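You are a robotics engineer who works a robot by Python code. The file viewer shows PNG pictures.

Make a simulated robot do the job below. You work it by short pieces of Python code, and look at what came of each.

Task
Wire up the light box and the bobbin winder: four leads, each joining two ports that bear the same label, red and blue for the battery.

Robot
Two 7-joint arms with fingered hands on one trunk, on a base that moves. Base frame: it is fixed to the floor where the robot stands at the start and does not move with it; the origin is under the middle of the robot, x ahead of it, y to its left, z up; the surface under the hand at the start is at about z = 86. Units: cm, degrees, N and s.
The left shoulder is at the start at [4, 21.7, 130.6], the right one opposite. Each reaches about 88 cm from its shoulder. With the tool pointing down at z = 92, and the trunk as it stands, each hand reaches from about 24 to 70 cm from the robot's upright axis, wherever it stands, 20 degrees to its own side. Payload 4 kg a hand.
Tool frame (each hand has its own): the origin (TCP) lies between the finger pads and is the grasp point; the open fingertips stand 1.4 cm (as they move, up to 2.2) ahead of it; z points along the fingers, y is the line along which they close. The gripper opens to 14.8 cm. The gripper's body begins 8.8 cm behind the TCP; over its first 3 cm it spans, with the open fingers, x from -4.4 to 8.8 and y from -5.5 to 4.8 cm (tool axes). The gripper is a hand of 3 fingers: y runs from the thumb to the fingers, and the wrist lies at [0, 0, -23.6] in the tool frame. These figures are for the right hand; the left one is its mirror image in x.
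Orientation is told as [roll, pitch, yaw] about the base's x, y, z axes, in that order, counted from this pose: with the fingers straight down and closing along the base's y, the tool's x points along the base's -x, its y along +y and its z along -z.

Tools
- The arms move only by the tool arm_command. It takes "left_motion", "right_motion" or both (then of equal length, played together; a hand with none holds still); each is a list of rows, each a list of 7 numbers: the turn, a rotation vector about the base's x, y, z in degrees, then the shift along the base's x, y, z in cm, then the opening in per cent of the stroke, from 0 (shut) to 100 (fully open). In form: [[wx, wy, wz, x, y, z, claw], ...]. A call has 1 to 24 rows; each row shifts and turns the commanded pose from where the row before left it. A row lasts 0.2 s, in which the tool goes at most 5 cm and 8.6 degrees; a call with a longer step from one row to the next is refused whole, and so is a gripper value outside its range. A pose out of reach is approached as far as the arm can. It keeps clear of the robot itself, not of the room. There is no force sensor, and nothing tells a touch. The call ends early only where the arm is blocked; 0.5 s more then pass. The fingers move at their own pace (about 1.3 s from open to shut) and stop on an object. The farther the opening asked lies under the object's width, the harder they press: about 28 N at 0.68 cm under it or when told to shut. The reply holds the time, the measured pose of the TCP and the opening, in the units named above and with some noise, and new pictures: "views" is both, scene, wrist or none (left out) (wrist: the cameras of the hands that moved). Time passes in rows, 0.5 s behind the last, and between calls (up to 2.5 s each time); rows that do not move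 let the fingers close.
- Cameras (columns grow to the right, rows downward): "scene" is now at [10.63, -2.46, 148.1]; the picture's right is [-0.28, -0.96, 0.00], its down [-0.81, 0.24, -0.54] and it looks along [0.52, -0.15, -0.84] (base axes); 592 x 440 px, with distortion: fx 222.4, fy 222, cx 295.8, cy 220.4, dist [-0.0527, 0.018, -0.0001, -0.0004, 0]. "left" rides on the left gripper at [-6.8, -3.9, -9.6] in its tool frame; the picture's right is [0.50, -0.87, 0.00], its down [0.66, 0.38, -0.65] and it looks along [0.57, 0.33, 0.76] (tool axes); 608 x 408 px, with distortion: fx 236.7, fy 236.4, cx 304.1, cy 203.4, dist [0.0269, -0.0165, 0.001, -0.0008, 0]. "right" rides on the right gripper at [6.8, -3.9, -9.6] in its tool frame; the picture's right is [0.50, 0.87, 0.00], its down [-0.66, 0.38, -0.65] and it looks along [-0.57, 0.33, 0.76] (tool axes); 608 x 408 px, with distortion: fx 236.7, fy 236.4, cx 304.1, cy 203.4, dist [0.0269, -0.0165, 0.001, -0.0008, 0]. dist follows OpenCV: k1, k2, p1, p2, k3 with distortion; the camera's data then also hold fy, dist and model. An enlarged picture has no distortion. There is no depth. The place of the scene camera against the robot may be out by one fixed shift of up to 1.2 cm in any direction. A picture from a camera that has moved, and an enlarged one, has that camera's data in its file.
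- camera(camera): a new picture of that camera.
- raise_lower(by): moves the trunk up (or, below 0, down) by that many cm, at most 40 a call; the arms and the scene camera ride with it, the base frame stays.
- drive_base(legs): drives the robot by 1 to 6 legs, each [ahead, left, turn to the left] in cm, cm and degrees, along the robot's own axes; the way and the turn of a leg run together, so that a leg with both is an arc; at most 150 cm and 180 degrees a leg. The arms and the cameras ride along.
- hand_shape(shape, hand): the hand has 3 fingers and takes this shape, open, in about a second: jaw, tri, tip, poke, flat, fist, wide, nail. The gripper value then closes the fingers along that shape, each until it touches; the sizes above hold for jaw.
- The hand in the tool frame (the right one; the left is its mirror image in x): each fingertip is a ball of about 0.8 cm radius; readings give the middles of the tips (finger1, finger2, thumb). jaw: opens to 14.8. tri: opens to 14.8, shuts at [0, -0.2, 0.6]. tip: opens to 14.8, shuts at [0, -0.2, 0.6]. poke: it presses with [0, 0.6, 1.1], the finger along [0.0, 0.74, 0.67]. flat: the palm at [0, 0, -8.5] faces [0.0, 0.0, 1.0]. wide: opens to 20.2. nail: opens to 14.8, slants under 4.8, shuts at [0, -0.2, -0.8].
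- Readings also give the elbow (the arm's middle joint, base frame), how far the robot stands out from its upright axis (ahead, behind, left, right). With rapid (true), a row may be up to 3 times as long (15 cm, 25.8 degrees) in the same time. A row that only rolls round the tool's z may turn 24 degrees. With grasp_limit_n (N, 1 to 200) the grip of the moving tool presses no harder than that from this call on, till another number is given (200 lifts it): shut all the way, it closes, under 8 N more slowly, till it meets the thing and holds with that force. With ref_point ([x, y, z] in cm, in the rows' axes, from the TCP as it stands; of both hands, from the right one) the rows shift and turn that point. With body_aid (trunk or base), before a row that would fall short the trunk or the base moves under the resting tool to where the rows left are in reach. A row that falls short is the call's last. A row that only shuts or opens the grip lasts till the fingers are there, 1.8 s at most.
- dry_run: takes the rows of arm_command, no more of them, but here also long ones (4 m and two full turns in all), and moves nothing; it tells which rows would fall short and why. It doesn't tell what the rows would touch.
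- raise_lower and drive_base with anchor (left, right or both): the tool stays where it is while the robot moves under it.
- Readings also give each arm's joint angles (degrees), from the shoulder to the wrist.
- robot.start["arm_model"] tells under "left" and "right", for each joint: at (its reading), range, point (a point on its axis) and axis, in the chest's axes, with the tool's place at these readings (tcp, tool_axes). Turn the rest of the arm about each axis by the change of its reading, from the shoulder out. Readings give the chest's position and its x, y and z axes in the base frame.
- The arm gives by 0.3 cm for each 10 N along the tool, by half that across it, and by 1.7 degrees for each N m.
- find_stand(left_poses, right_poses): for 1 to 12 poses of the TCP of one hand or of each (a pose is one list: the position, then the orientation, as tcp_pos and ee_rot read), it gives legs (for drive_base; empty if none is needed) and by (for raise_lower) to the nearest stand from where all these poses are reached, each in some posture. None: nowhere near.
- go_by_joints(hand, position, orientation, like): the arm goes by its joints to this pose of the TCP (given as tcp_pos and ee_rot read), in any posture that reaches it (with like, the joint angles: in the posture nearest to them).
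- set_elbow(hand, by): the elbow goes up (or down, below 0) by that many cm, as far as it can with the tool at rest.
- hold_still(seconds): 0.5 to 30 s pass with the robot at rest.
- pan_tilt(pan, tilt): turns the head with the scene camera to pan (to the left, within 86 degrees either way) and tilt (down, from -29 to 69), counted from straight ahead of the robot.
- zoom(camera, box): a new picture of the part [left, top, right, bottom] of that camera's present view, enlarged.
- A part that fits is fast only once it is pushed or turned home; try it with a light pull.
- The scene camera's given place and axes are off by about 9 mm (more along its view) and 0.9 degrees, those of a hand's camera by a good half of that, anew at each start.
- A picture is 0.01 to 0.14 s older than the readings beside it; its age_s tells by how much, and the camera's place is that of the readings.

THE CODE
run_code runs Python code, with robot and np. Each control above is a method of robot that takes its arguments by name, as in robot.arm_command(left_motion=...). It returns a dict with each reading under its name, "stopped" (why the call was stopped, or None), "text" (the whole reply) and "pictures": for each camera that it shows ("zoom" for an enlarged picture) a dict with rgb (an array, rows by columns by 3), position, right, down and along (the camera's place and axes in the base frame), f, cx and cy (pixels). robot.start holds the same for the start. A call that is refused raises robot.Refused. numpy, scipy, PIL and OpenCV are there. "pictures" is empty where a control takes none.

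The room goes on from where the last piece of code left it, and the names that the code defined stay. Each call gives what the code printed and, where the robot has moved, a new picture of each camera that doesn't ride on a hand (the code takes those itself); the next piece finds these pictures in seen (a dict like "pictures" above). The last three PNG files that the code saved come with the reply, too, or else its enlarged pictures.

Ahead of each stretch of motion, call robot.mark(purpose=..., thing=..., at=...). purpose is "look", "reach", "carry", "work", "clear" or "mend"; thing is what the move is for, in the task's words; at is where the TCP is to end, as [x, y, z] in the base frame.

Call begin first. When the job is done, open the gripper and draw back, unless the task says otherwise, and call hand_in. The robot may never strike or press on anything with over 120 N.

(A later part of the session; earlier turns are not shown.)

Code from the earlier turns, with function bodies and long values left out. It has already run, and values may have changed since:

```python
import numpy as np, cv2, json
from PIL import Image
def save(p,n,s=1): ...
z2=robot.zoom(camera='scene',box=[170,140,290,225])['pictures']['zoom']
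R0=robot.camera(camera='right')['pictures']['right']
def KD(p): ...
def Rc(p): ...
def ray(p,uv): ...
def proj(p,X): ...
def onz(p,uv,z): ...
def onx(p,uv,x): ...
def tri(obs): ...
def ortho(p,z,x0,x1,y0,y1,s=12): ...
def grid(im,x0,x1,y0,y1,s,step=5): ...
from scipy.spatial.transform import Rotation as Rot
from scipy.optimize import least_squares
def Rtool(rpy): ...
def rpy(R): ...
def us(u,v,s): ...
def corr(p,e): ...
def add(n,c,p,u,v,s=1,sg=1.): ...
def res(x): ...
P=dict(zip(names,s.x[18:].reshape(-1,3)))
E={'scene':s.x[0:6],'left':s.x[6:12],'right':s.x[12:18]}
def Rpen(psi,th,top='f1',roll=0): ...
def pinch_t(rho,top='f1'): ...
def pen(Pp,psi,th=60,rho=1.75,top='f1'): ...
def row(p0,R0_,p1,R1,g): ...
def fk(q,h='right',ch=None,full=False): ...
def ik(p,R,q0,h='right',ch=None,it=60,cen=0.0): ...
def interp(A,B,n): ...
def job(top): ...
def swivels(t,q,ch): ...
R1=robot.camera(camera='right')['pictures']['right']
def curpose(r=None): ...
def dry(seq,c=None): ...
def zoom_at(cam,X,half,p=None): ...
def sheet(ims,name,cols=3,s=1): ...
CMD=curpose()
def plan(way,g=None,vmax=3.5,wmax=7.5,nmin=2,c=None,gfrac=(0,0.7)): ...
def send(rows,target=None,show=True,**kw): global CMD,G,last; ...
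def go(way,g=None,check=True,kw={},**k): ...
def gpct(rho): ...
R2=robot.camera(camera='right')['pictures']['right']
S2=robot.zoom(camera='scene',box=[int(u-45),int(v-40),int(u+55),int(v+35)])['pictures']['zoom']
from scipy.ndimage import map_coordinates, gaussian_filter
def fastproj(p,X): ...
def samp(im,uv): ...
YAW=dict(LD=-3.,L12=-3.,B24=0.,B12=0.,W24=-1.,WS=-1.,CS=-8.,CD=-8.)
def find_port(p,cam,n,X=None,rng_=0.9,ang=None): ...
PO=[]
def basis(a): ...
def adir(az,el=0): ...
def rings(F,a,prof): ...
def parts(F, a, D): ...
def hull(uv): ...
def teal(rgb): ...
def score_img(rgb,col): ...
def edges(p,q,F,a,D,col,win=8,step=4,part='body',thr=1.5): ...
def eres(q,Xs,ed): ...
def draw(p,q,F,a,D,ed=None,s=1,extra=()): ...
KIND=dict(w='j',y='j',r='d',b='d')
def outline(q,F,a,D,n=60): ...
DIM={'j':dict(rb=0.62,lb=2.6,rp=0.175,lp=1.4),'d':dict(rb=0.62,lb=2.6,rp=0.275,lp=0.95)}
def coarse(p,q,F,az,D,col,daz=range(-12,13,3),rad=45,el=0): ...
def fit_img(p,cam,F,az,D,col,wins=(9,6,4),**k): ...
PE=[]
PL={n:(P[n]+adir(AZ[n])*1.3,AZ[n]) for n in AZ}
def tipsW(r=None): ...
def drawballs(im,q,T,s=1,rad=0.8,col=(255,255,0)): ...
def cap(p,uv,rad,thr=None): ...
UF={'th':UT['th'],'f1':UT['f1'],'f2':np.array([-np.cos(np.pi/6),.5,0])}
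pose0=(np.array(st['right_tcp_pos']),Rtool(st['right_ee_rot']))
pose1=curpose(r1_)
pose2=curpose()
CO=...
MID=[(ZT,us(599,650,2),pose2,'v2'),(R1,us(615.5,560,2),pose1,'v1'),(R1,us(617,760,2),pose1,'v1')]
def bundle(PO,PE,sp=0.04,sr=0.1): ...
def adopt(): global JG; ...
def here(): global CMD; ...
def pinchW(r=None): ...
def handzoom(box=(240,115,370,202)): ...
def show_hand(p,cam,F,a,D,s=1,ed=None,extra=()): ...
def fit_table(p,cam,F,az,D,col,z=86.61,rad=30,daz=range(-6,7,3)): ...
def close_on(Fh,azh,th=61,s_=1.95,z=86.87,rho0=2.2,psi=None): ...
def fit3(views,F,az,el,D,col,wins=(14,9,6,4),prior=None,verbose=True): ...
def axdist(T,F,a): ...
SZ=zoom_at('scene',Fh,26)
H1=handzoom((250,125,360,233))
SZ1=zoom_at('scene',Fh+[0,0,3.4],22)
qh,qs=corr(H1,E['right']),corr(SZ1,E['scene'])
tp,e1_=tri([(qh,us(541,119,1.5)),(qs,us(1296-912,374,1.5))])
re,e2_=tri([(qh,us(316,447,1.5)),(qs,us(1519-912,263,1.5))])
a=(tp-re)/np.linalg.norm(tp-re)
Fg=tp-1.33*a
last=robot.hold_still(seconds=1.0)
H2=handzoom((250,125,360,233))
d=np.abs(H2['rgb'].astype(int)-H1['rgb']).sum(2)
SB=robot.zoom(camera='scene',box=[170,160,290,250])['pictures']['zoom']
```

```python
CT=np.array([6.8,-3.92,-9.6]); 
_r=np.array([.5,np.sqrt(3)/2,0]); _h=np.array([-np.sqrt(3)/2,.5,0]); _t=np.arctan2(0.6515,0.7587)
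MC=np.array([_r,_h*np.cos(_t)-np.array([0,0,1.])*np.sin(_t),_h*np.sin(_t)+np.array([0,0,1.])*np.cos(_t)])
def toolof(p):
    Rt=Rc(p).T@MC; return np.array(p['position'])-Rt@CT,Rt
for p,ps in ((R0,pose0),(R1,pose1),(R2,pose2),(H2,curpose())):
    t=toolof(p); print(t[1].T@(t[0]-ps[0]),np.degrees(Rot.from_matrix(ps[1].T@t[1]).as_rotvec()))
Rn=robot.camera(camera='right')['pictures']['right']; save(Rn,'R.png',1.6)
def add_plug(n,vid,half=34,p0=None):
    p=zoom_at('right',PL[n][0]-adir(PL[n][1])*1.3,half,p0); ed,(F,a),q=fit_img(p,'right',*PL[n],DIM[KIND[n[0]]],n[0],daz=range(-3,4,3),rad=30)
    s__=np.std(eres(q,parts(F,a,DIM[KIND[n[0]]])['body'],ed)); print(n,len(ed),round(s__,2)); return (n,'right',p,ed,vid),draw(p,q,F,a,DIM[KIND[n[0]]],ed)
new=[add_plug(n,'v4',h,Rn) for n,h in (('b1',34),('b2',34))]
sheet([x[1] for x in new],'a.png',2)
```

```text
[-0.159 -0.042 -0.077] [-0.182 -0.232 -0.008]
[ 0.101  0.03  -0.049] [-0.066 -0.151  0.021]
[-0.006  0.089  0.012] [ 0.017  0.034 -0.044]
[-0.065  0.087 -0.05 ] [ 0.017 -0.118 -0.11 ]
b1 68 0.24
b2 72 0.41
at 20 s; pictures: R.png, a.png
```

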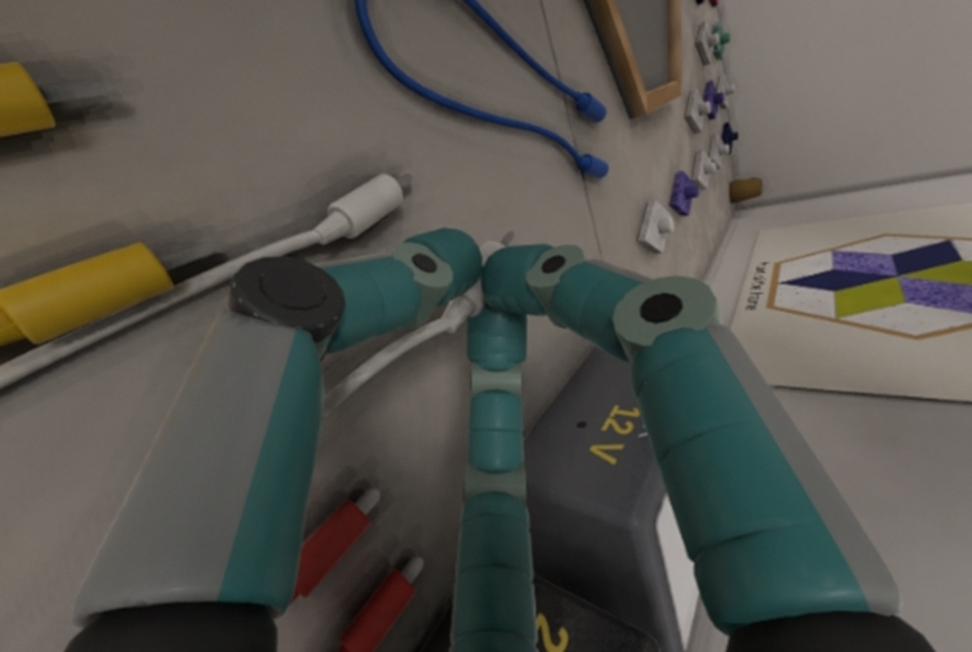

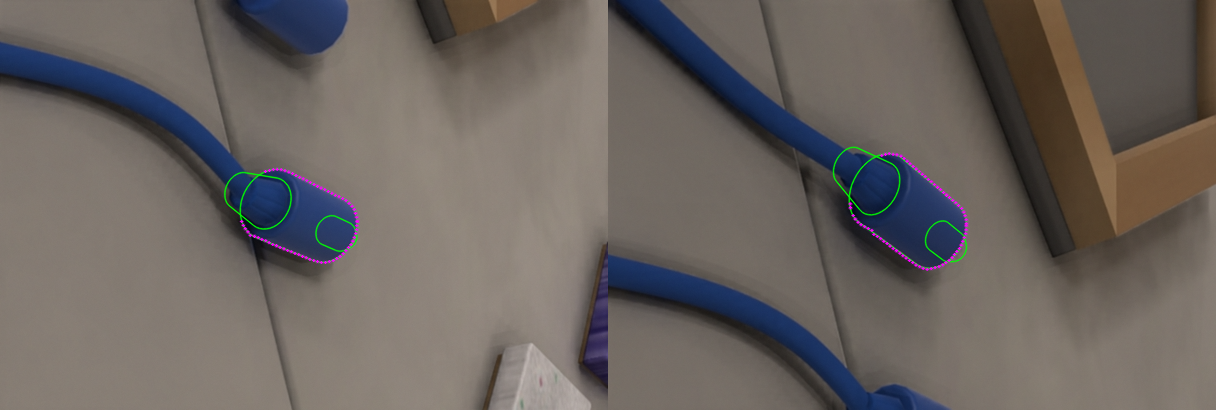

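```python
new+=[add_plug(n,'v4',42,Rn) for n in ('r1','r2')]
PE+= [x[0] for x in new]
p=zoom_at('right',P['L12'],34,Rn); uv,r_,q_=find_port(p,'right','L12'); print(uv,r_,q_); PO.append(('L12','right',p,uv,'v4'))
pose0,pose1,pose2=toolof(R0),toolof(R1),toolof(R2)
pm={'v2':pose2,'s2':pose2,'v1':pose1,'s0':pose0}
CO=[o[:6]+(pm[o[7]],)+o[7:] for o in CO]; MID=[(o[0],o[1],pm[o[3]],o[3]) for o in MID]
tips2=np.array([UF[k]*2.4+[0,0,.6] for k in('f1','f2','th')])@pose2[1].T+pose2[0]
(Ee,Jg,Pp,Q,Vv),sd,rr=bundle(PO,PE,sp=0.012,sr=0.03)
print(Ee,'\n',sd[0])
for n in Pp: print(n,Pp[n],sd[2][n])
for n in Q: print(n,Q[n])
print(Vv); print(np.round(rr[:2*len(CO)+8],1)); i=2*len(CO)+8; print(np.round(rr[i:i+2*len(PO)],1)); i+=2*len(PO)
for o in PE: print(o[0],o[4],round(2*float(np.sqrt(np.mean(rr[i:i+len(o[3])]**2))),2),end='; '); i+=len(o[3])
```

```text
r1 148 0.4
r2 150 1.15
[300.089 215.754] 0.35381920496191965 3.992251362857033
{'right': array([-0.211,  0.308,  0.956, -0.614, -0.306, -0.868]), 'scene': array([ 1.205,  0.886,  0.229, -0.704, -0.137, -0.49 ])} 
 {'right': array([0.027, 0.04 , 0.053, 0.061, 0.069, 0.096]), 'scene': array([0.151, 0.132, 0.066, 0.11 , 0.123, 0.08 ])}
B12 [60.453 -9.732 88.943] [0.054 0.048 0.062]
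B24 [60.455 -2.736 88.958] [0.052 0.049 0.057]
CD [ 58.289 -43.779  88.945] [0.099 0.082 0.064]
CS [ 59.467 -36.467  88.943] [0.09  0.072 0.064]
L12 [58.183  7.72  88.94 ] [0.051 0.059 0.053]
LD [58.528 15.709 88.928] [0.061 0.08  0.063]
W24 [ 59.124 -18.798  88.943] [0.06  0.047 0.064]
WS [ 58.843 -26.801  88.941] [0.068 0.052 0.064]
b1 [47.571 23.205 86.506 65.2  ]
b2 [43.93  24.854 86.542 64.366]
r1 [56.824 -3.183 86.55  90.261]
r2 [52.9   -3.158 86.544 92.113]
w1 [47.528  4.503 86.571 99.267]
w2 [43.612  3.909 86.573 99.209]
y1 [43.312 -3.682 86.528 90.321]
y2 [39.408 -3.686 86.529 90.424]
{'s0': array([ 0.   , -0.002, -0.001,  0.005, -0.002, -0.001]), 's2': array([-0.   ,  0.002,  0.001, -0.006,  0.002,  0.   ]), 'v0': array([-0.   , -0.003, -0.   ,  0.016, -0.002, -0.001]), 'v1': array([-0.009,  0.006, -0.01 , -0.032, -0.028,  0.006]), 'v2': array([ 0.005,  0.036,  0.012, -0.038,  0.003, -0.003]), 'v3': array([-0.012, -0.021,  0.004,  0.012, -0.011,  0.004]), 'v4': array([ 0.015, -0.014, -0.005,  0.047,  0.167, -0.015])}
[ 0.2  0.3  0.5  0.1  0.2  0.4 -0.2  3.   0.3 -0.2 -0.1 -0.6  0.1 -0.7  0.8 -0.1 -0.4  0.4  0.1  0.7 -0.3  0.5  0.3  0.9  0.   0.7  1.4 -0.3  0.7
 -0.8  0.9 -0.4  2.1 -0.1  0.  -0.7 -4.   0.3 -1.2 -0.  -1.4  1.5]
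[ 1.5  1.   0.3  0.7  0.1  0.2  0.1  0.  -0.   0.1 -0.9  0.2 -0.2 -0.6  0.9 -0.   1.1  1.   0.6  0.4  0.4  0.3  0.2  0.5  0.   0.1 -0.3 -0.  -0.1
  0.  -0.4 -0.  -0.4 -0.6 -0.1 -0.1  0.6  0.  -0.1 -0.3  0.4 -0.3  0.3  0.  -0.6 -1.1  0.5 -0.5  0.3 -0.4 -0.2 -0.1  0.4 -0.9]
w1 v1 0.57; w2 v1 0.53; y1 v1 0.33; y2 v1 0.43; r1 v1 0.3; r2 v1 1.28; w2 v2 0.68; w1 v2 1.18; w1 s0 0.34; w2 s0 0.37; y1 s0 0.35; y2 s0 0.41; r1 s0 0.25; r2 s0 1.1; b1 s0 0.44; b2 s0 0.85; w1 s2 0.24; w2 s2 0.34; y1 s2 0.54; w1 v3 0.83; b1 v4 0.73; b2 v4 0.65; r1 v4 0.45; r2 v4 1.29;
at 20 s; pictures: 110_zoom.png, 111_zoom.png, 112_zoom.png
```

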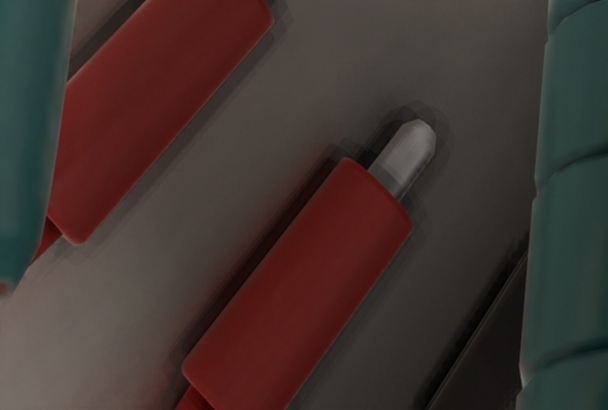

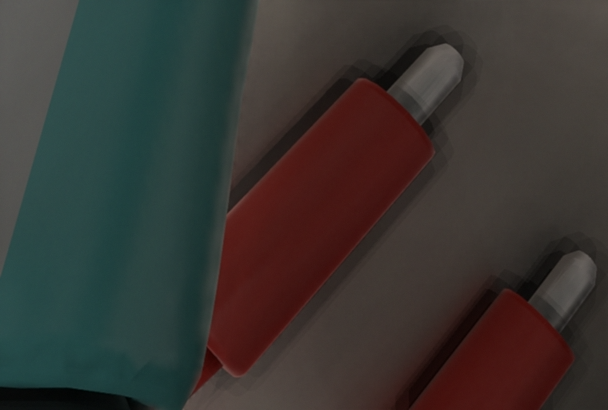

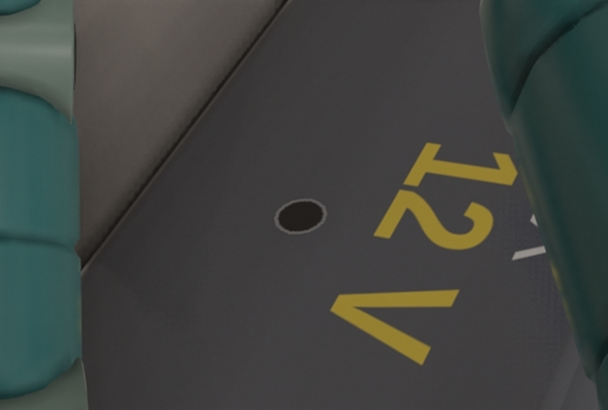

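```python
adopt(); ZP=86.55
def parts(F,a,D):
    rb,lb,rp,lp=D['rb'],D['lb'],D['rp'],D['lp']; c=0.07
    return {'body':rings(F,a,[(0,rb-c),(-c*.3,rb-c*.3),(-c,rb),(-lb+c,rb),(-lb+c*.3,rb-c*.3),(-lb,rb-c)]),
            'pin':rings(F,a,[(0,rp),(lp-D['tl'],rp),(lp-D['tl']*.35,rp*.72),(lp,rp*.35)]),
            'rel':rings(F,a,[(-lb,0.41),(-lb-0.98,0.28)])}
DIM['j'].update(rb=0.595,tl=0.25,lp=1.37); DIM['d'].update(rb=0.595,tl=0.3,lp=0.97)
def edges2(p,q,F,a,D,part,win=5,step=3,thr=1.5):
    # outline points of the pin or the sleeve, of either polarity, away from body and fingers
    Pt=parts(F,a,D); H=hull(fastproj(q,Pt[part])); c=H.mean(0); Hb=hull(fastproj(q,Pt['body'])).astype(np.float32)
    f3=gaussian_filter(p['rgb'].astype(float),(0.8,0.8,0)); m=fingermask(p)
    seg=np.r_[H,H[:1]]; L=np.r_[0,np.cumsum(np.linalg.norm(np.diff(seg,axis=0),axis=1))]; out=[]; ts=np.arange(-win,win+.01,0.25); h,w=m.shape
    f=lambda t:np.array([np.interp(t%L[-1],L,seg[:,0]),np.interp(t%L[-1],L,seg[:,1])])
    for t in np.arange(0,L[-1],step):
        x=f(t); d=f(t+1.5)-f(t-1.5); n=np.array([d[1],-d[0]])/np.linalg.norm(d); n*=np.sign(n@(x-c))
        if not(3<x[0]<w-4 and 3<x[1]<h-4) or m[int(x[1]),int(x[0])]: continue
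        if cv2.pointPolygonTest(Hb,(float(x[0]),float(x[1])),True)>-3: continue
        pr=samp(f3,x+np.outer(ts,n)); gr=np.linalg.norm(pr[8:]-pr[:-8],axis=1)/2/1.7; k=int(np.argmax(gr))
        if gr[k]<thr or k in(0,len(gr)-1): continue
        lo,hi=max(0,k-6),min(len(gr),k+7); ww=np.clip(gr[lo:hi]-gr[k]*.5,0,None); out.append(np.r_[x+n*(ww@ts[4:-4][lo:hi]/ww.sum()),n])
    return np.array(out).reshape(-1,4)
def fingermask(p): return p['fm'] if 'fm' in p else cv2.dilate(teal(p['rgb']),np.ones((7,7),np.uint8))
def fitH(views,F,a,D,col,wins=(8,6,4,3),prior=None,verbose=True,sF=0.5,sA=8):
    x=np.r_[F,np.degrees(np.arctan2(a[1],a[0])),np.degrees(np.arcsin(a[2]))]; g=lambda x:(x[:3],adir(x[3],x[4])); qs=[corr(p,E[c]) for p,c in views]; x0=x.copy()
    for w in wins:
        eds=[]
        for (p,c),q in zip(views,qs):
            ww=w if c!='scene' else max(2.5,w*.6); stp=3 if c!='scene' else 2
            eds.append({'body':edges(p,q,*g(x),D,col,win=ww,step=stp),'pin':edges2(p,q,*g(x),D,'pin',ww,stp,0.8),'rel':edges2(p,q,*g(x),D,'rel',ww,stp)})
        def rs(x):
            Pt=parts(*g(x),D); r=[eres(q,Pt[k],e)*(0.5 if k=='rel' else 1) for q,ed in zip(qs,eds) for k,e in ed.items()]
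            r.append((x-x0)/[sF,sF,sF,sA,sA])
            if prior: r.append(prior(*g(x)))
            return np.concatenate(r)
        s_=least_squares(rs,x,loss='soft_l1',f_scale=0.6); x=s_.x
    if verbose:
        Pt=parts(*g(x),D); print('fit',x,[{k:(len(e),round(float(np.sqrt(np.mean(eres(q,Pt[k],e)**2))),2) if len(e) else 0) for k,e in ed.items()} for q,ed in zip(qs,eds)],'sd',np.sqrt(np.diag(np.linalg.inv(s_.jac.T@s_.jac))))
    return (*g(x),[np.concatenate(list(ed.values())) for ed in eds])
HB=[268,128,348,222]
H3=handzoom(HB); SZ3=zoom_at('scene',Fg,20)
qh,qs=corr(H1,E['right']),corr(SZ1,E['scene'])
tp,e1_=tri([(qh,us(541,119,1.5)),(qs,us(1296-912,374,1.5))]); re,e2_=tri([(qh,us(316,447,1.5)),(qs,us(1519-912,263,1.5))]); a=(tp-re)/np.linalg.norm(tp-re); print(e1_,e2_)
Fg,ag,eds=fitH([(H3,'right'),(SZ3,'scene')],tp-1.33*a,a,DIM['j'],'w')
F_,a_,_=fitH([(H3,'right')],Fg,ag,DIM['j'],'w',wins=(4,3))
sheet([show_hand(H3,'right',Fg,ag,DIM['j'],2,eds[0])[:,200:1100],show_hand(SZ3,'scene',Fg,ag,DIM['j'],3,eds[1])[300:1100,450:1350]],'a.png',2)
pc,Rt=toolof(H3); GF,GA=Rt.T@(Fg-pc),Rt.T@ag; print(GF,GA)
```

```text
[0.01, 0.01] [0.02, 0.02]
fit [ 46.893   4.424  89.895 104.282  -2.11 ] [{'body': (22, 0.92), 'pin': (31, 0.76), 'rel': (34, 0.49)}, {'body': (45, 0.45), 'pin': (11, 0.59), 'rel': (21, 0.59)}] sd [0.004 0.007 0.007 0.176 0.246]
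fit [ 46.894   4.44   89.877 104.442  -1.908] [{'body': (23, 0.83), 'pin': (31, 0.76), 'rel': (34, 0.51)}] sd [0.013 0.048 0.038 0.233 0.32 ]
[-0.04   0.116  2.909] [0.358 0.282 0.89 ]
at 20 s; pictures: a.png
```

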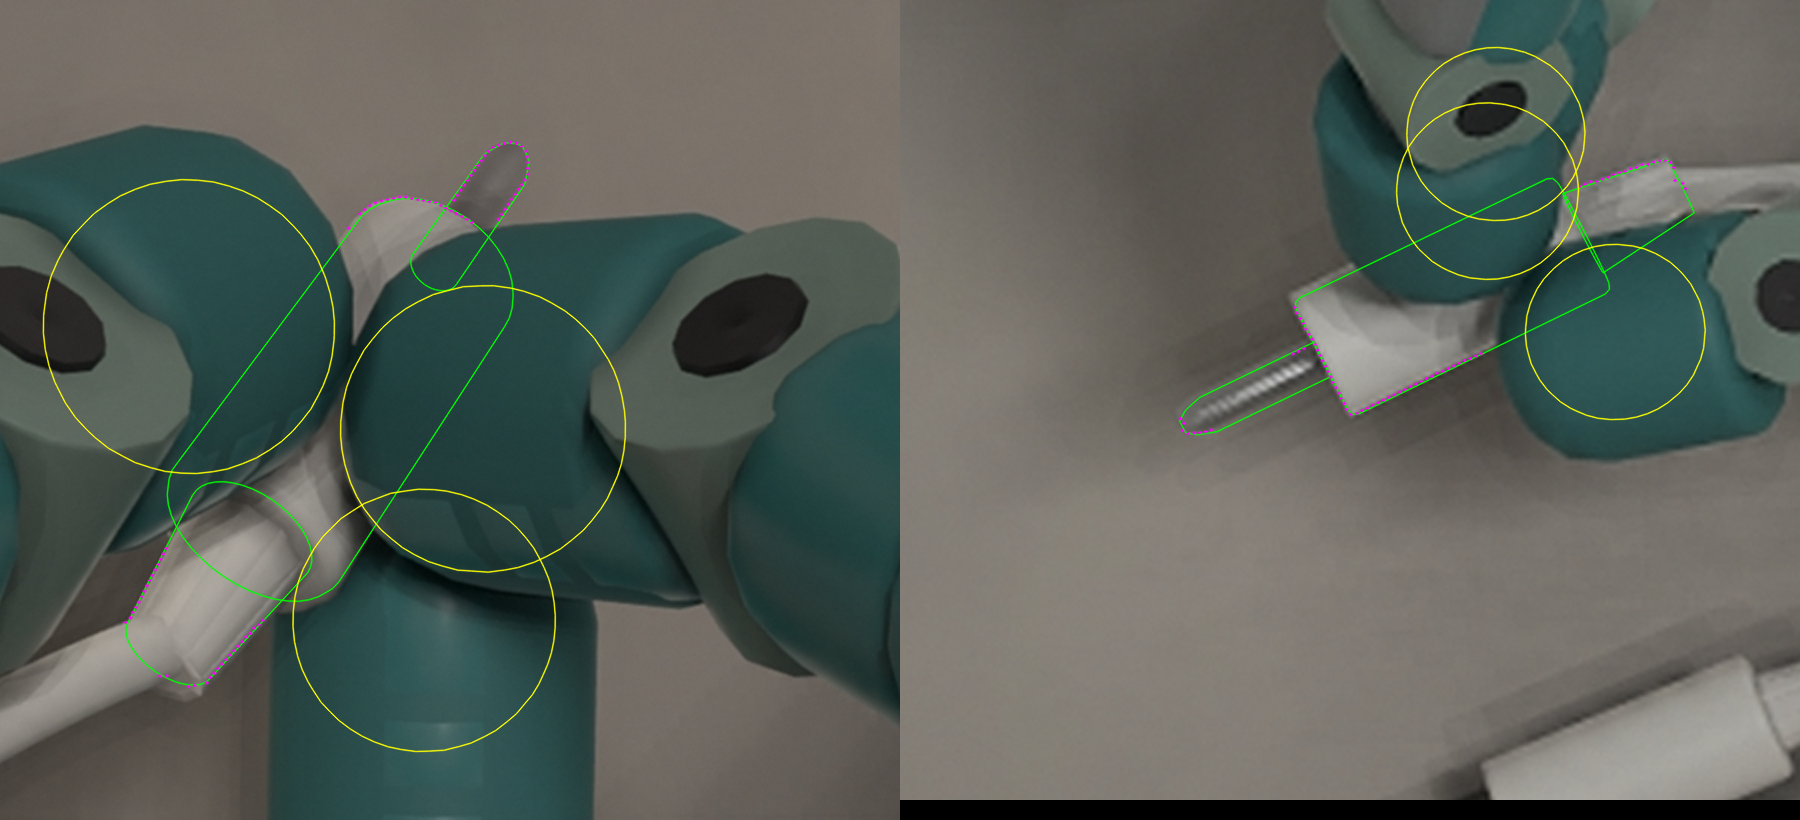

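```python
def upd_yaw():
    for a_,b_ in (('LD','L12'),('B24','B12'),('W24','WS'),('CS','CD')):
        d=P[a_]-P[b_]; YAW[a_]=YAW[b_]=-np.degrees(np.arctan2(d[0],d[1]))
upd_yaw(); print(YAW)
def aim(R,az,el=0):
    # turn the tool about the vertical and the level cross axis till the plug points to az, el
    a=R@GA; az0=np.degrees(np.arctan2(a[1],a[0])); el0=np.degrees(np.arcsin(a[2])); _,e1,_=basis(a)
    return Rot.from_rotvec([0,0,np.radians(az-az0)]).as_matrix()@Rot.from_rotvec(-e1*np.radians(el-el0)).as_matrix()@R
def tip_pose(T,az,D,R=None,el=0):
    R=aim(CMD[1] if R is None else R,az,el); return np.array(T,float)-R@(GF+GA*D['lp']),R
D=DIM['j']; n='CS'; nn=adir(YAW[n])
way=[tip_pose([50,-12,93.5],58,D),tip_pose(P[n]-nn*5+[0,2.5,1.8],5,D),tip_pose(P[n]-nn*1.5,YAW[n],D)]
robot.mark(purpose='carry',thing='white lead to the control box SPEED port',at=[float(v) for v in way[-1][0]])
rows,ps=plan(way,vmax=2.8,wmax=6.5); print(len(rows))
go(way,vmax=2.8,wmax=6.5)
Rn=robot.camera(camera='right')['pictures']['right']; save(Rn,'R.png',1.6)
H=handzoom(HB); pc,Rt=toolof(H); q=corr(H,E['right'])
Image.fromarray(draw(H,q,pc+Rt@GF,Rt@GA,D,s=2,extra=fastproj(q,P[n]))).save('a.png')
SA=robot.zoom(camera='scene',box=[200,130,420,295])['pictures']['zoom']; save(SA,'b.png',1.6)
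```

```text
{'LD': np.float64(-2.473631499315222), 'L12': np.float64(-2.473631499315222), 'B24': np.float64(-0.01731746916877201), 'B12': np.float64(-0.01731746916877201), 'W24': np.float64(-2.014675335773351), 'WS': np.float64(-2.014675335773351), 'CS': np.float64(-9.148198199998115), 'CD': np.float64(-9.148198199998115)}
20
t 24.9 stopped None pos [ 53.96 -35.78  90.3 ] rot [44.5, 50.3, -133.5] w 0.77 tips [[0.28, 0.04, 0.28], [-1.12, 0.73, 0.61], [-0.08, -1.26, 0.51]] q [-3.1, 23.0, 0.6, 109.4, 20.9, -50.8, 90.9]
   err [-0.092 -0.139  0.063] [-0.015  0.229  0.082]
at 25 s; pictures: scene, R.png, a.png, b.png
```

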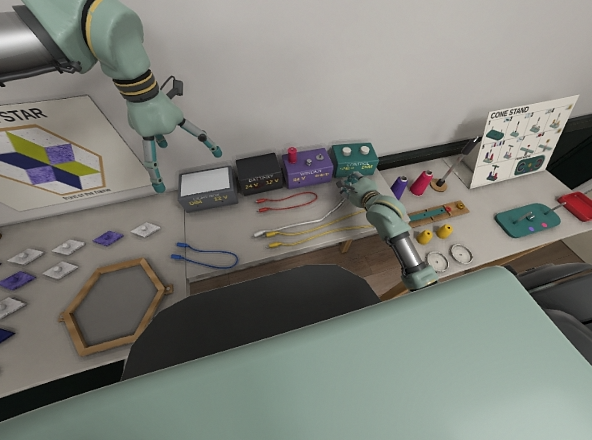

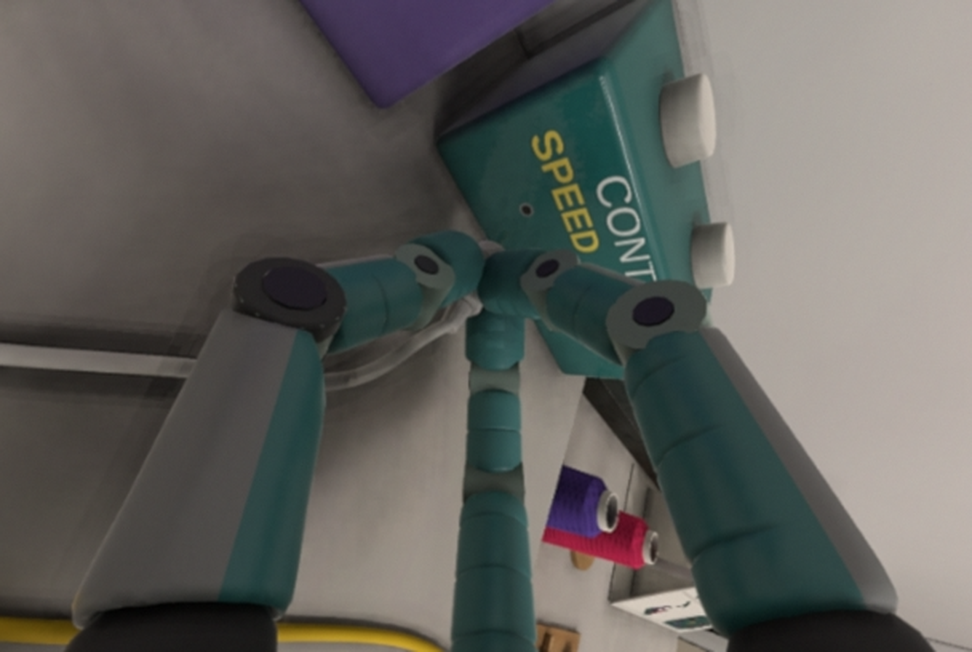

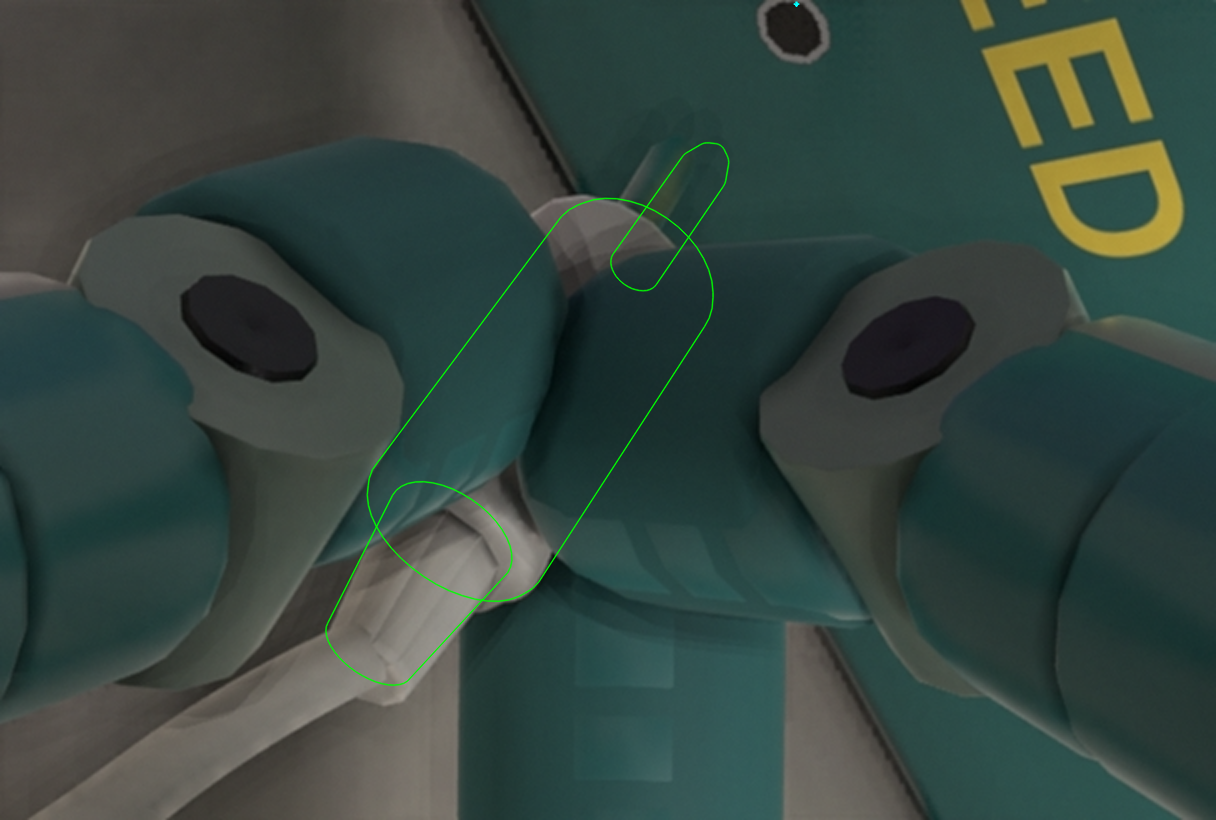

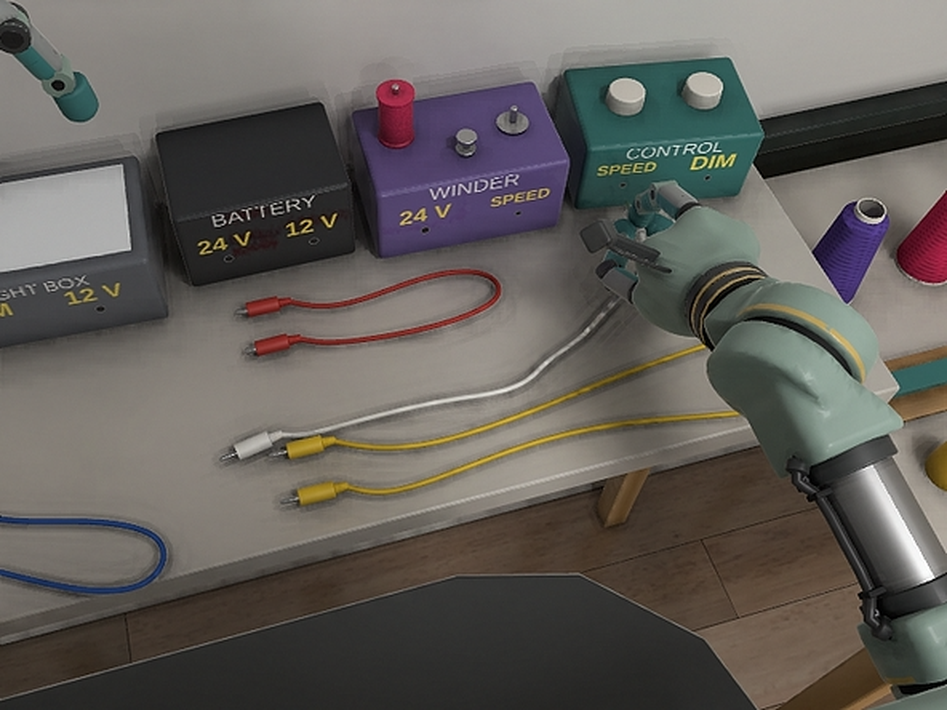

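```python
HP_=robot.zoom(camera='right',box=[268,108,370,176])['pictures']['zoom']
uv,r_,q_=find_port(HP_,'right','CS',rng_=0.4); print(uv,r_,q_,fastproj(corr(HP_,E['right']),P['CS'])); PO.append(('CS','right',HP_,uv,'v5'))
SZ=zoom_at('scene',P['CS']-nn*1.5,18)
def enh(p,s=2,g=0.6,lo=1,hi=99):
    im=cv2.resize(p['rgb'],None,fx=s,fy=s,interpolation=cv2.INTER_CUBIC).astype(float); a,b=np.percentile(im,[lo,hi]); return (np.clip((im-a)/(b-a),0,1)**g*255).astype(np.uint8)
Image.fromarray(enh(HP_,2,0.8,2,93)).save('a.png'); Image.fromarray(enh(SZ,2,0.8)).save('b.png')
(Ee,Jg,Pp,Q,Vv),sd,rr=bundle(PO,PE,sp=0.015,sr=0.04)
print(Ee,'\n',sd[0]); print(Pp['CS'],sd[2]['CS'],Pp['CD'],Vv['v5'],Vv['v4']); i=2*len(CO)+8; print(np.round(rr[i:i+2*len(PO)],1))
```

```text
[364.774 140.338] 0.26013556177911706 5.183474198800434 [[366.821 123.219]]
{'right': array([-0.193,  0.289,  0.902, -0.628, -0.35 , -0.717]), 'scene': array([ 1.011,  0.816,  0.205, -0.783,  0.04 , -0.386])} 
 {'right': array([0.028, 0.04 , 0.039, 0.081, 0.079, 0.084]), 'scene': array([0.133, 0.132, 0.06 , 0.106, 0.107, 0.077])}
[ 59.29  -36.52   88.985] [0.065 0.049 0.053] [ 58.132 -43.813  88.991] [ 0.002 -0.004 -0.001  0.009  0.003  0.   ] [ 0.014 -0.013 -0.013  0.037  0.185 -0.026]
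[ 1.3  0.9  0.2  0.5  0.1  0.2  0.1  0.1 -0.   0.2 -0.9  0.3 -0.2 -0.4  0.7  0.   0.7  0.9  0.4  0.4  0.2  0.4  0.1  0.5 -0.   0.3 -0.5  0.2  0.6
  0.5 -0.4 -0.  -0.5 -0.7 -0.1 -0.5  0.9 -0.1  0.2 -0.4  0.6 -0.4  0.5 -0.1 -0.5 -1.3  0.4 -0.5  0.2 -0.3 -0.2 -0.   0.4 -0.9  0.  -0.1]
at 25 s; pictures: a.png, b.png
```

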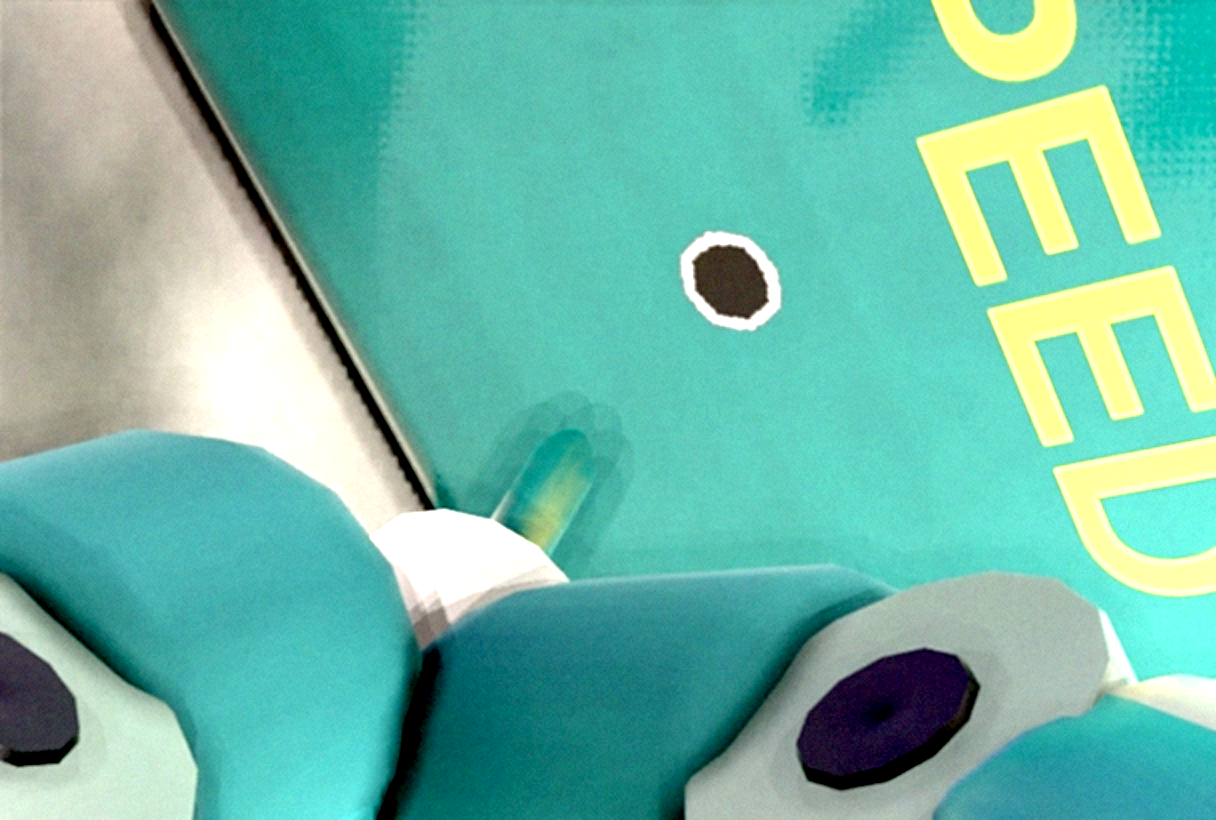

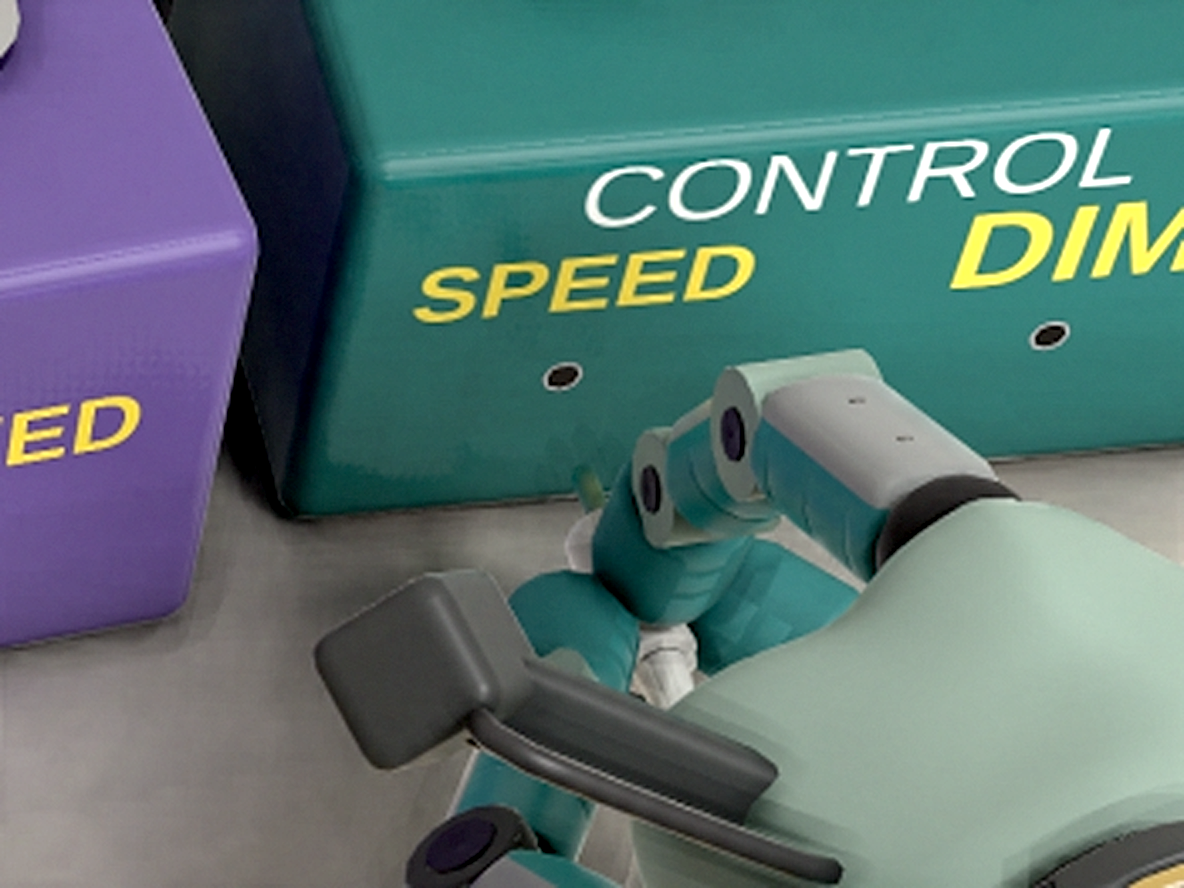

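```python
adopt(); upd_yaw()
import inspect
def edges(p,q,F,a,D,col,win=8,step=4,part='body',thr=1.5):
    Pt=parts(F,a,D); H=hull(fastproj(q,Pt[part])); c=H.mean(0)
    S=score_img(p['rgb'],col); m=fingermask(p)
    Hr=hull(fastproj(q,Pt['rel'])).astype(np.float32)
    seg=np.r_[H,H[:1]]; L=np.r_[0,np.cumsum(np.linalg.norm(np.diff(seg,axis=0),axis=1))]
    out=[]; ts=np.arange(-win,win+.01,0.25); h,w=S.shape
    f=lambda t:np.array([np.interp(t%L[-1],L,seg[:,0]),np.interp(t%L[-1],L,seg[:,1])])
    for t in np.arange(0,L[-1],step):
        x=f(t); d=f(t+1.5)-f(t-1.5); n=np.array([d[1],-d[0]])/np.linalg.norm(d); n*=np.sign(n@(x-c))
        if not(3<x[0]<w-4 and 3<x[1]<h-4): continue
        if cv2.pointPolygonTest(Hr,(float(x[0]),float(x[1])),True)>-3: continue
        pr=samp(S,x+np.outer(ts,n)); gr=-(pr[8:]-pr[:-8])/2; k=int(np.argmax(gr))
        if gr[k]<thr or k in(0,len(gr)-1): continue
        lo,hi=max(0,k-6),min(len(gr),k+7); ww=np.clip(gr[lo:hi]-gr[k]*.5,0,None); e=x+n*(ww@ts[4:-4][lo:hi]/ww.sum())
        if not(0<=e[0]<w and 0<=e[1]<h) or m[int(e[1]),int(e[0])]: continue
        out.append(np.r_[e,n])
    return np.array(out).reshape(-1,4)
def polymask(p,polys,dil=5):
    m=np.zeros(p['rgb'].shape[:2],np.uint8)
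    for pl in polys: cv2.fillPoly(m,[np.array(pl,np.int32)],1)
    return cv2.dilate(m,np.ones((dil,dil),np.uint8))
POLY=[[(0,140),(70,105),(180,68),(235,78),(266,108),(284,150),(272,210),(255,236),(160,285),(0,360)],[(284,148),(320,124),(440,117),(608,150),(608,410),(430,315),(276,277),(258,235)]]
H['fm']=polymask(H,POLY)
pc,Rt=toolof(H); q=corr(H,E['right']); F0,a0=pc+Rt@GF,Rt@GA
# start from the seen tip and sleeve end, at their former depths
tp0,re0=F0+a0*1.33,F0-a0*3.58
o,d=ray(q,us(671,148,2)); tp=o+d*np.linalg.norm(tp0-o); o,d=ray(q,us(368,668,2)); re=o+d*np.linalg.norm(re0-o); a=(tp-re)/np.linalg.norm(tp-re); print(np.linalg.norm(tp-re))
Fg,ag,eds=fitH([(H,'right')],tp-1.33*a,a,D,'w',wins=(6,5,4,3),sF=0.15,sA=4)
print(F0,a0,Fg,ag); print(axdist(tipsW(),Fg,ag))
sheet([draw(H,q,Fg,ag,D,eds[0],2)[:,200:1100],draw(SZ,corr(SZ,E['scene']),Fg,ag,D,None,4,extra=fastproj(corr(SZ,E['scene']),P['CS']))[680:1500,800:1700]],'a.png',2)
```

```text
4.902635713236475
fit [ 56.319 -35.955  88.946  -7.438  -3.191] [{'body': (40, 0.61), 'pin': (29, 0.4), 'rel': (35, 0.48)}] sd [0.03  0.023 0.028 0.231 0.3  ]
[ 56.443 -36.148  88.965] [ 0.987 -0.159 -0.005] [ 56.319 -35.955  88.946] [ 0.99  -0.129 -0.056]
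[[-2.075 -0.013  1.347  1.347]
 [-2.078 -1.316  0.426  1.383]
 [-2.289  0.921  0.369  0.992]]
at 25 s; pictures: a.png
```

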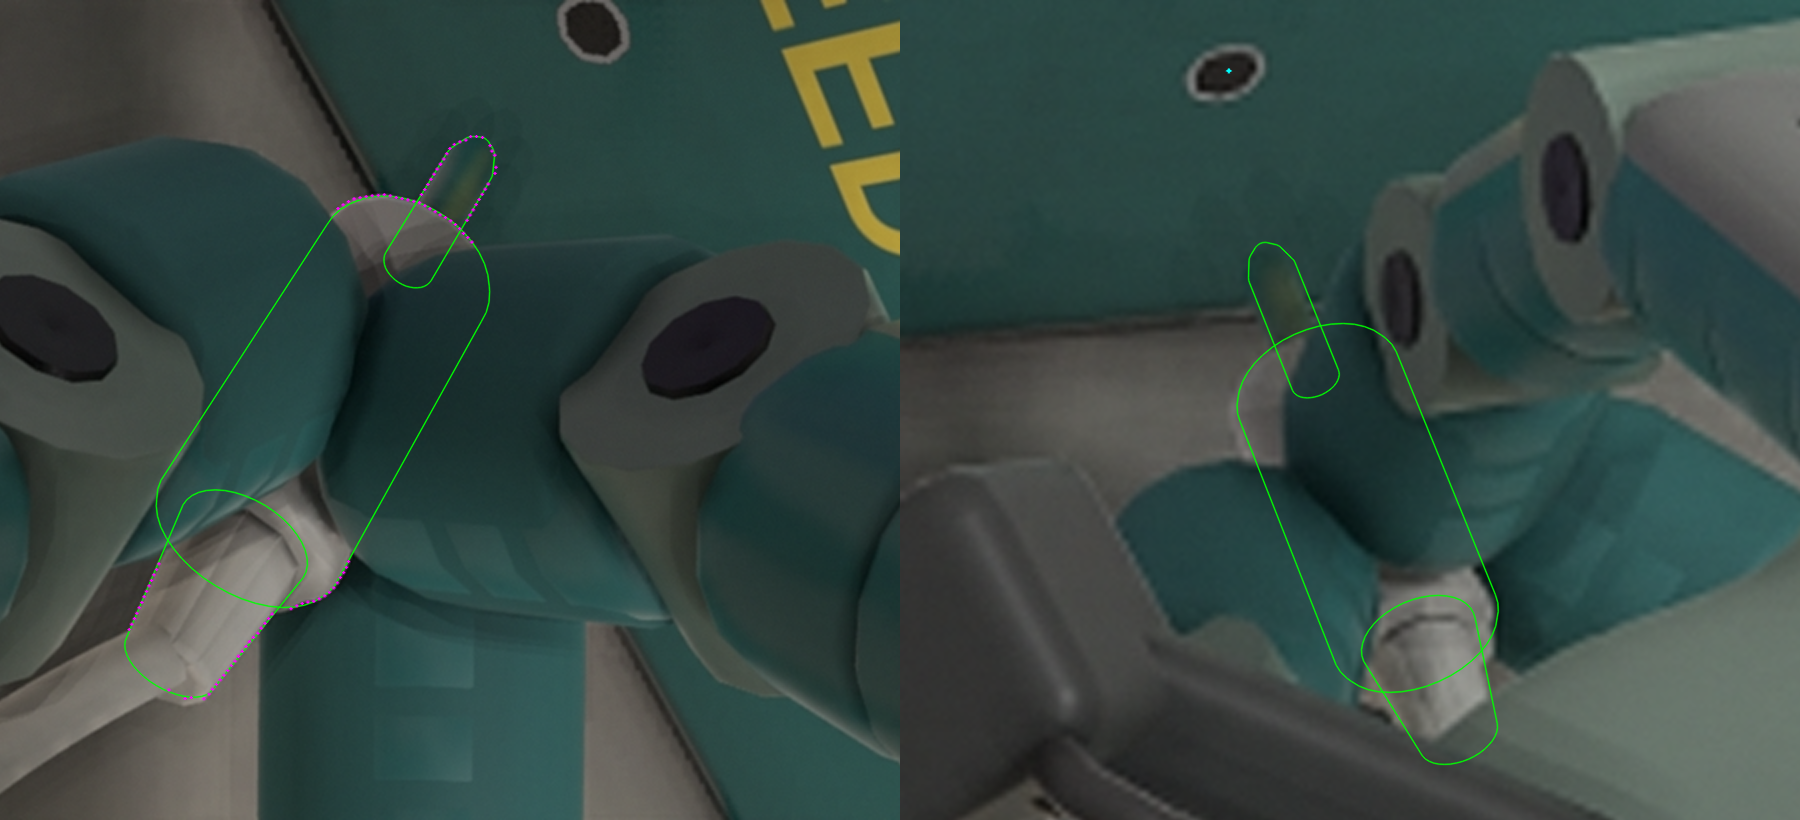

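```python
for k in DIM: DIM[k].update(r1=0.41,r2=0.28,ls=0.98,c=0.07)
def parts(F,a,D):
    rb,lb,rp,lp,c=D['rb'],D['lb'],D['rp'],D['lp'],D['c']
    return {'body':rings(F,a,[(0,rb-c*.5),(-c*.5,rb),(-lb+c,rb),(-lb+c*.3,rb-c*.3),(-lb,rb-c)]),
            'pin':rings(F,a,[(0,rp),(lp-D['tl'],rp),(lp-D['tl']*.35,rp*.72),(lp,rp*.35)]),
            'rel':rings(F,a,[(-lb,D['r1']),(-lb-D['ls'],D['r2'])])}
H3['fm']=polymask(H3,[[(0,135),(70,100),(172,62),(232,72),(262,105),(277,150),(272,200),(255,228),(165,278),(0,360)],[(277,165),(300,130),(340,116),(448,106),(608,150),(608,400),(440,305),(290,273),(270,225)]])
pc3,Rt3=toolof(H3); F3,a3=pc3+Rt3@GF,Rt3@GA
def fit_dims(views,F,a,D,col,keys=('lp','ls','r1','r2','rp','rb','lb'),wins=(5,4,3)):
    x=np.r_[F,np.degrees(np.arctan2(a[1],a[0])),np.degrees(np.arcsin(a[2])),[D[k] for k in keys]]; x0=x.copy(); qs=[corr(p,E[c]) for p,c in views]
    g=lambda x:(x[:3],adir(x[3],x[4]),dict(D,**dict(zip(keys,x[5:]))))
    for w in wins:
        eds=[{'body':edges(p,q,*g(x),col,win=w,step=2),'pin':edges2(p,q,*g(x),'pin',w,2,0.8),'rel':edges2(p,q,*g(x),'rel',w,2)} for (p,c),q in zip(views,qs)]
        rs=lambda x:np.concatenate([eres(q,parts(*g(x))[k],e) for q,ed in zip(qs,eds) for k,e in ed.items()]+[(x[5:]-x0[5:])/0.02])
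        x=least_squares(rs,x,loss='soft_l1',f_scale=0.6).x
    print(x,np.std(rs(x))); return g(x),[np.concatenate(list(ed.values())) for ed in eds]
(F3,a3,D2),eds3=fit_dims([(H3,'right'),(SZ3,'scene')],F3,a3,D,'w')
GF3,GA3=Rt3.T@(F3-pc3),Rt3.T@a3
LAT=np.array([-.5,np.sqrt(3)/2,0])
def latof(F,a,pc,Rt):
    f,d=Rt.T@(F-pc),Rt.T@a; return (f-d*2.1)@LAT
l3=latof(F3,a3,pc3,Rt3); print('lat before',l3,GF3,GA3)
Fa,aa,eds=fitH([(H,'right')],Fg,ag,D2,'w',wins=(5,4,3),sF=0.3,sA=4); print('free lat',latof(Fa,aa,pc,Rt))
Fb,ab,eds=fitH([(H,'right')],Fa,aa,D2,'w',wins=(5,4,3),sF=0.3,sA=4,prior=lambda F,a:np.ones(9)*(latof(F,a,pc,Rt)-l3)/0.05); print('lat',latof(Fb,ab,pc,Rt))
print(Fa+aa*1.37,Fb+ab*1.37)
sheet([draw(H3,corr(H3,E['right']),F3,a3,D2,eds3[0],2)[:,200:900],draw(H,q,Fb,ab,D2,eds[0],2)[:,200:900],draw(SZ,corr(SZ,E['scene']),Fb,ab,D2,None,4,extra=fastproj(corr(SZ,E['scene']),P['CS']))[680:1500,900:1600]],'a.png',3)
```

```text
[ 46.874   4.4    89.924 104.273  -2.099   1.41    0.985   0.399   0.269   0.159   0.605   2.656] 0.7257296782469904
lat before -0.04151937446437569 [-0.012  0.102  2.879] [0.358 0.282 0.89 ]
fit [ 56.331 -35.972  88.904  -7.406  -3.45 ] [{'body': (35, 0.54), 'pin': (18, 0.42), 'rel': (39, 0.38)}] sd [0.03  0.023 0.027 0.224 0.287]
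free lat -0.11640379561196007
fit [ 56.427 -36.045  88.815  -7.265  -3.41 ] [{'body': (37, 0.37), 'pin': (18, 0.35), 'rel': (32, 0.72)}] sd [0.019 0.015 0.018 0.197 0.295]
lat -0.04803321726346054
[ 57.687 -36.149  88.822] [ 57.783 -36.218  88.734]
at 25 s; pictures: none, as the robot has not moved
```

```python
DIM['j']=dict(D2,rp=0.168,rb=0.6,lb=2.64,lp=1.4); D=DIM['j']
Fm,am=0.35*Fa+0.65*Fb,ab
GF,GA=Rt.T@(Fm-pc),Rt.T@am
def exact():
    return toolof(robot.camera(camera='right')['pictures']['right'])
def shift_to(t,**k):
    # move the commanded pose by what the true pose lacks
    e=exact(); dR=t[1]@e[1].T; return go([(CMD[0]+t[0]-e[0],dR@CMD[1])],**k)
nn=adir(YAW[n]); t=tip_pose(P[n]-nn*0.35,YAW[n],D,R=Rt)
robot.mark(purpose='carry',thing='white lead to the control box SPEED port',at=[float(v) for v in t[0]])
shift_to(t,vmax=0.5,wmax=1.5,nmin=3)
H=handzoom(HB); H['fm']=polymask(H,POLY); pc,Rt=toolof(H); q=corr(H,E['right'])
def rel(n,F,a,D):
    nn,e1,e2=basis(adir(YAW[n])); d=F+a*D['lp']-P[n]
    return np.array([d@nn,d@e1,d@e2]),np.degrees([a@e1,a@e2])
print('tip (ahead,left,up), axis (left,up):',rel(n,pc+Rt@GF,Rt@GA,D))
uv,r_,q_=find_port(H,'right',n,rng_=0.2); print(uv,r_,q_,fastproj(q,P[n]))
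Image.fromarray(draw(H,q,pc+Rt@GF,Rt@GA,D,s=2,extra=fastproj(q,P[n]))).save('a.png')
Image.fromarray(enh({'rgb':H['rgb'][10:150,260:440]},6,0.8,1,95)).save('b.png')
```

```text
t 26.5 stopped None pos [ 54.93 -35.98  90.31] rot [49.1, 52.4, -131.3] w 0.2 tips [[0.36, 0.18, 0.7], [-0.87, 0.53, 0.59], [-0.07, -1.19, 0.72]] q [-2.5, 20.4, 1.4, 106.6, 15.6, -44.8, 89.5]
   err [-0.219 -0.203  0.088] [0.069 0.07  0.446]
tip (ahead,left,up), axis (left,up): (array([-0.3  , -0.163,  0.087]), array([0.336, 0.129]))
[341.735  53.163] 0.25549067438615203 5.452102987913115 [[336.328  50.912]]
at 27 s; pictures: scene, a.png, b.png
```

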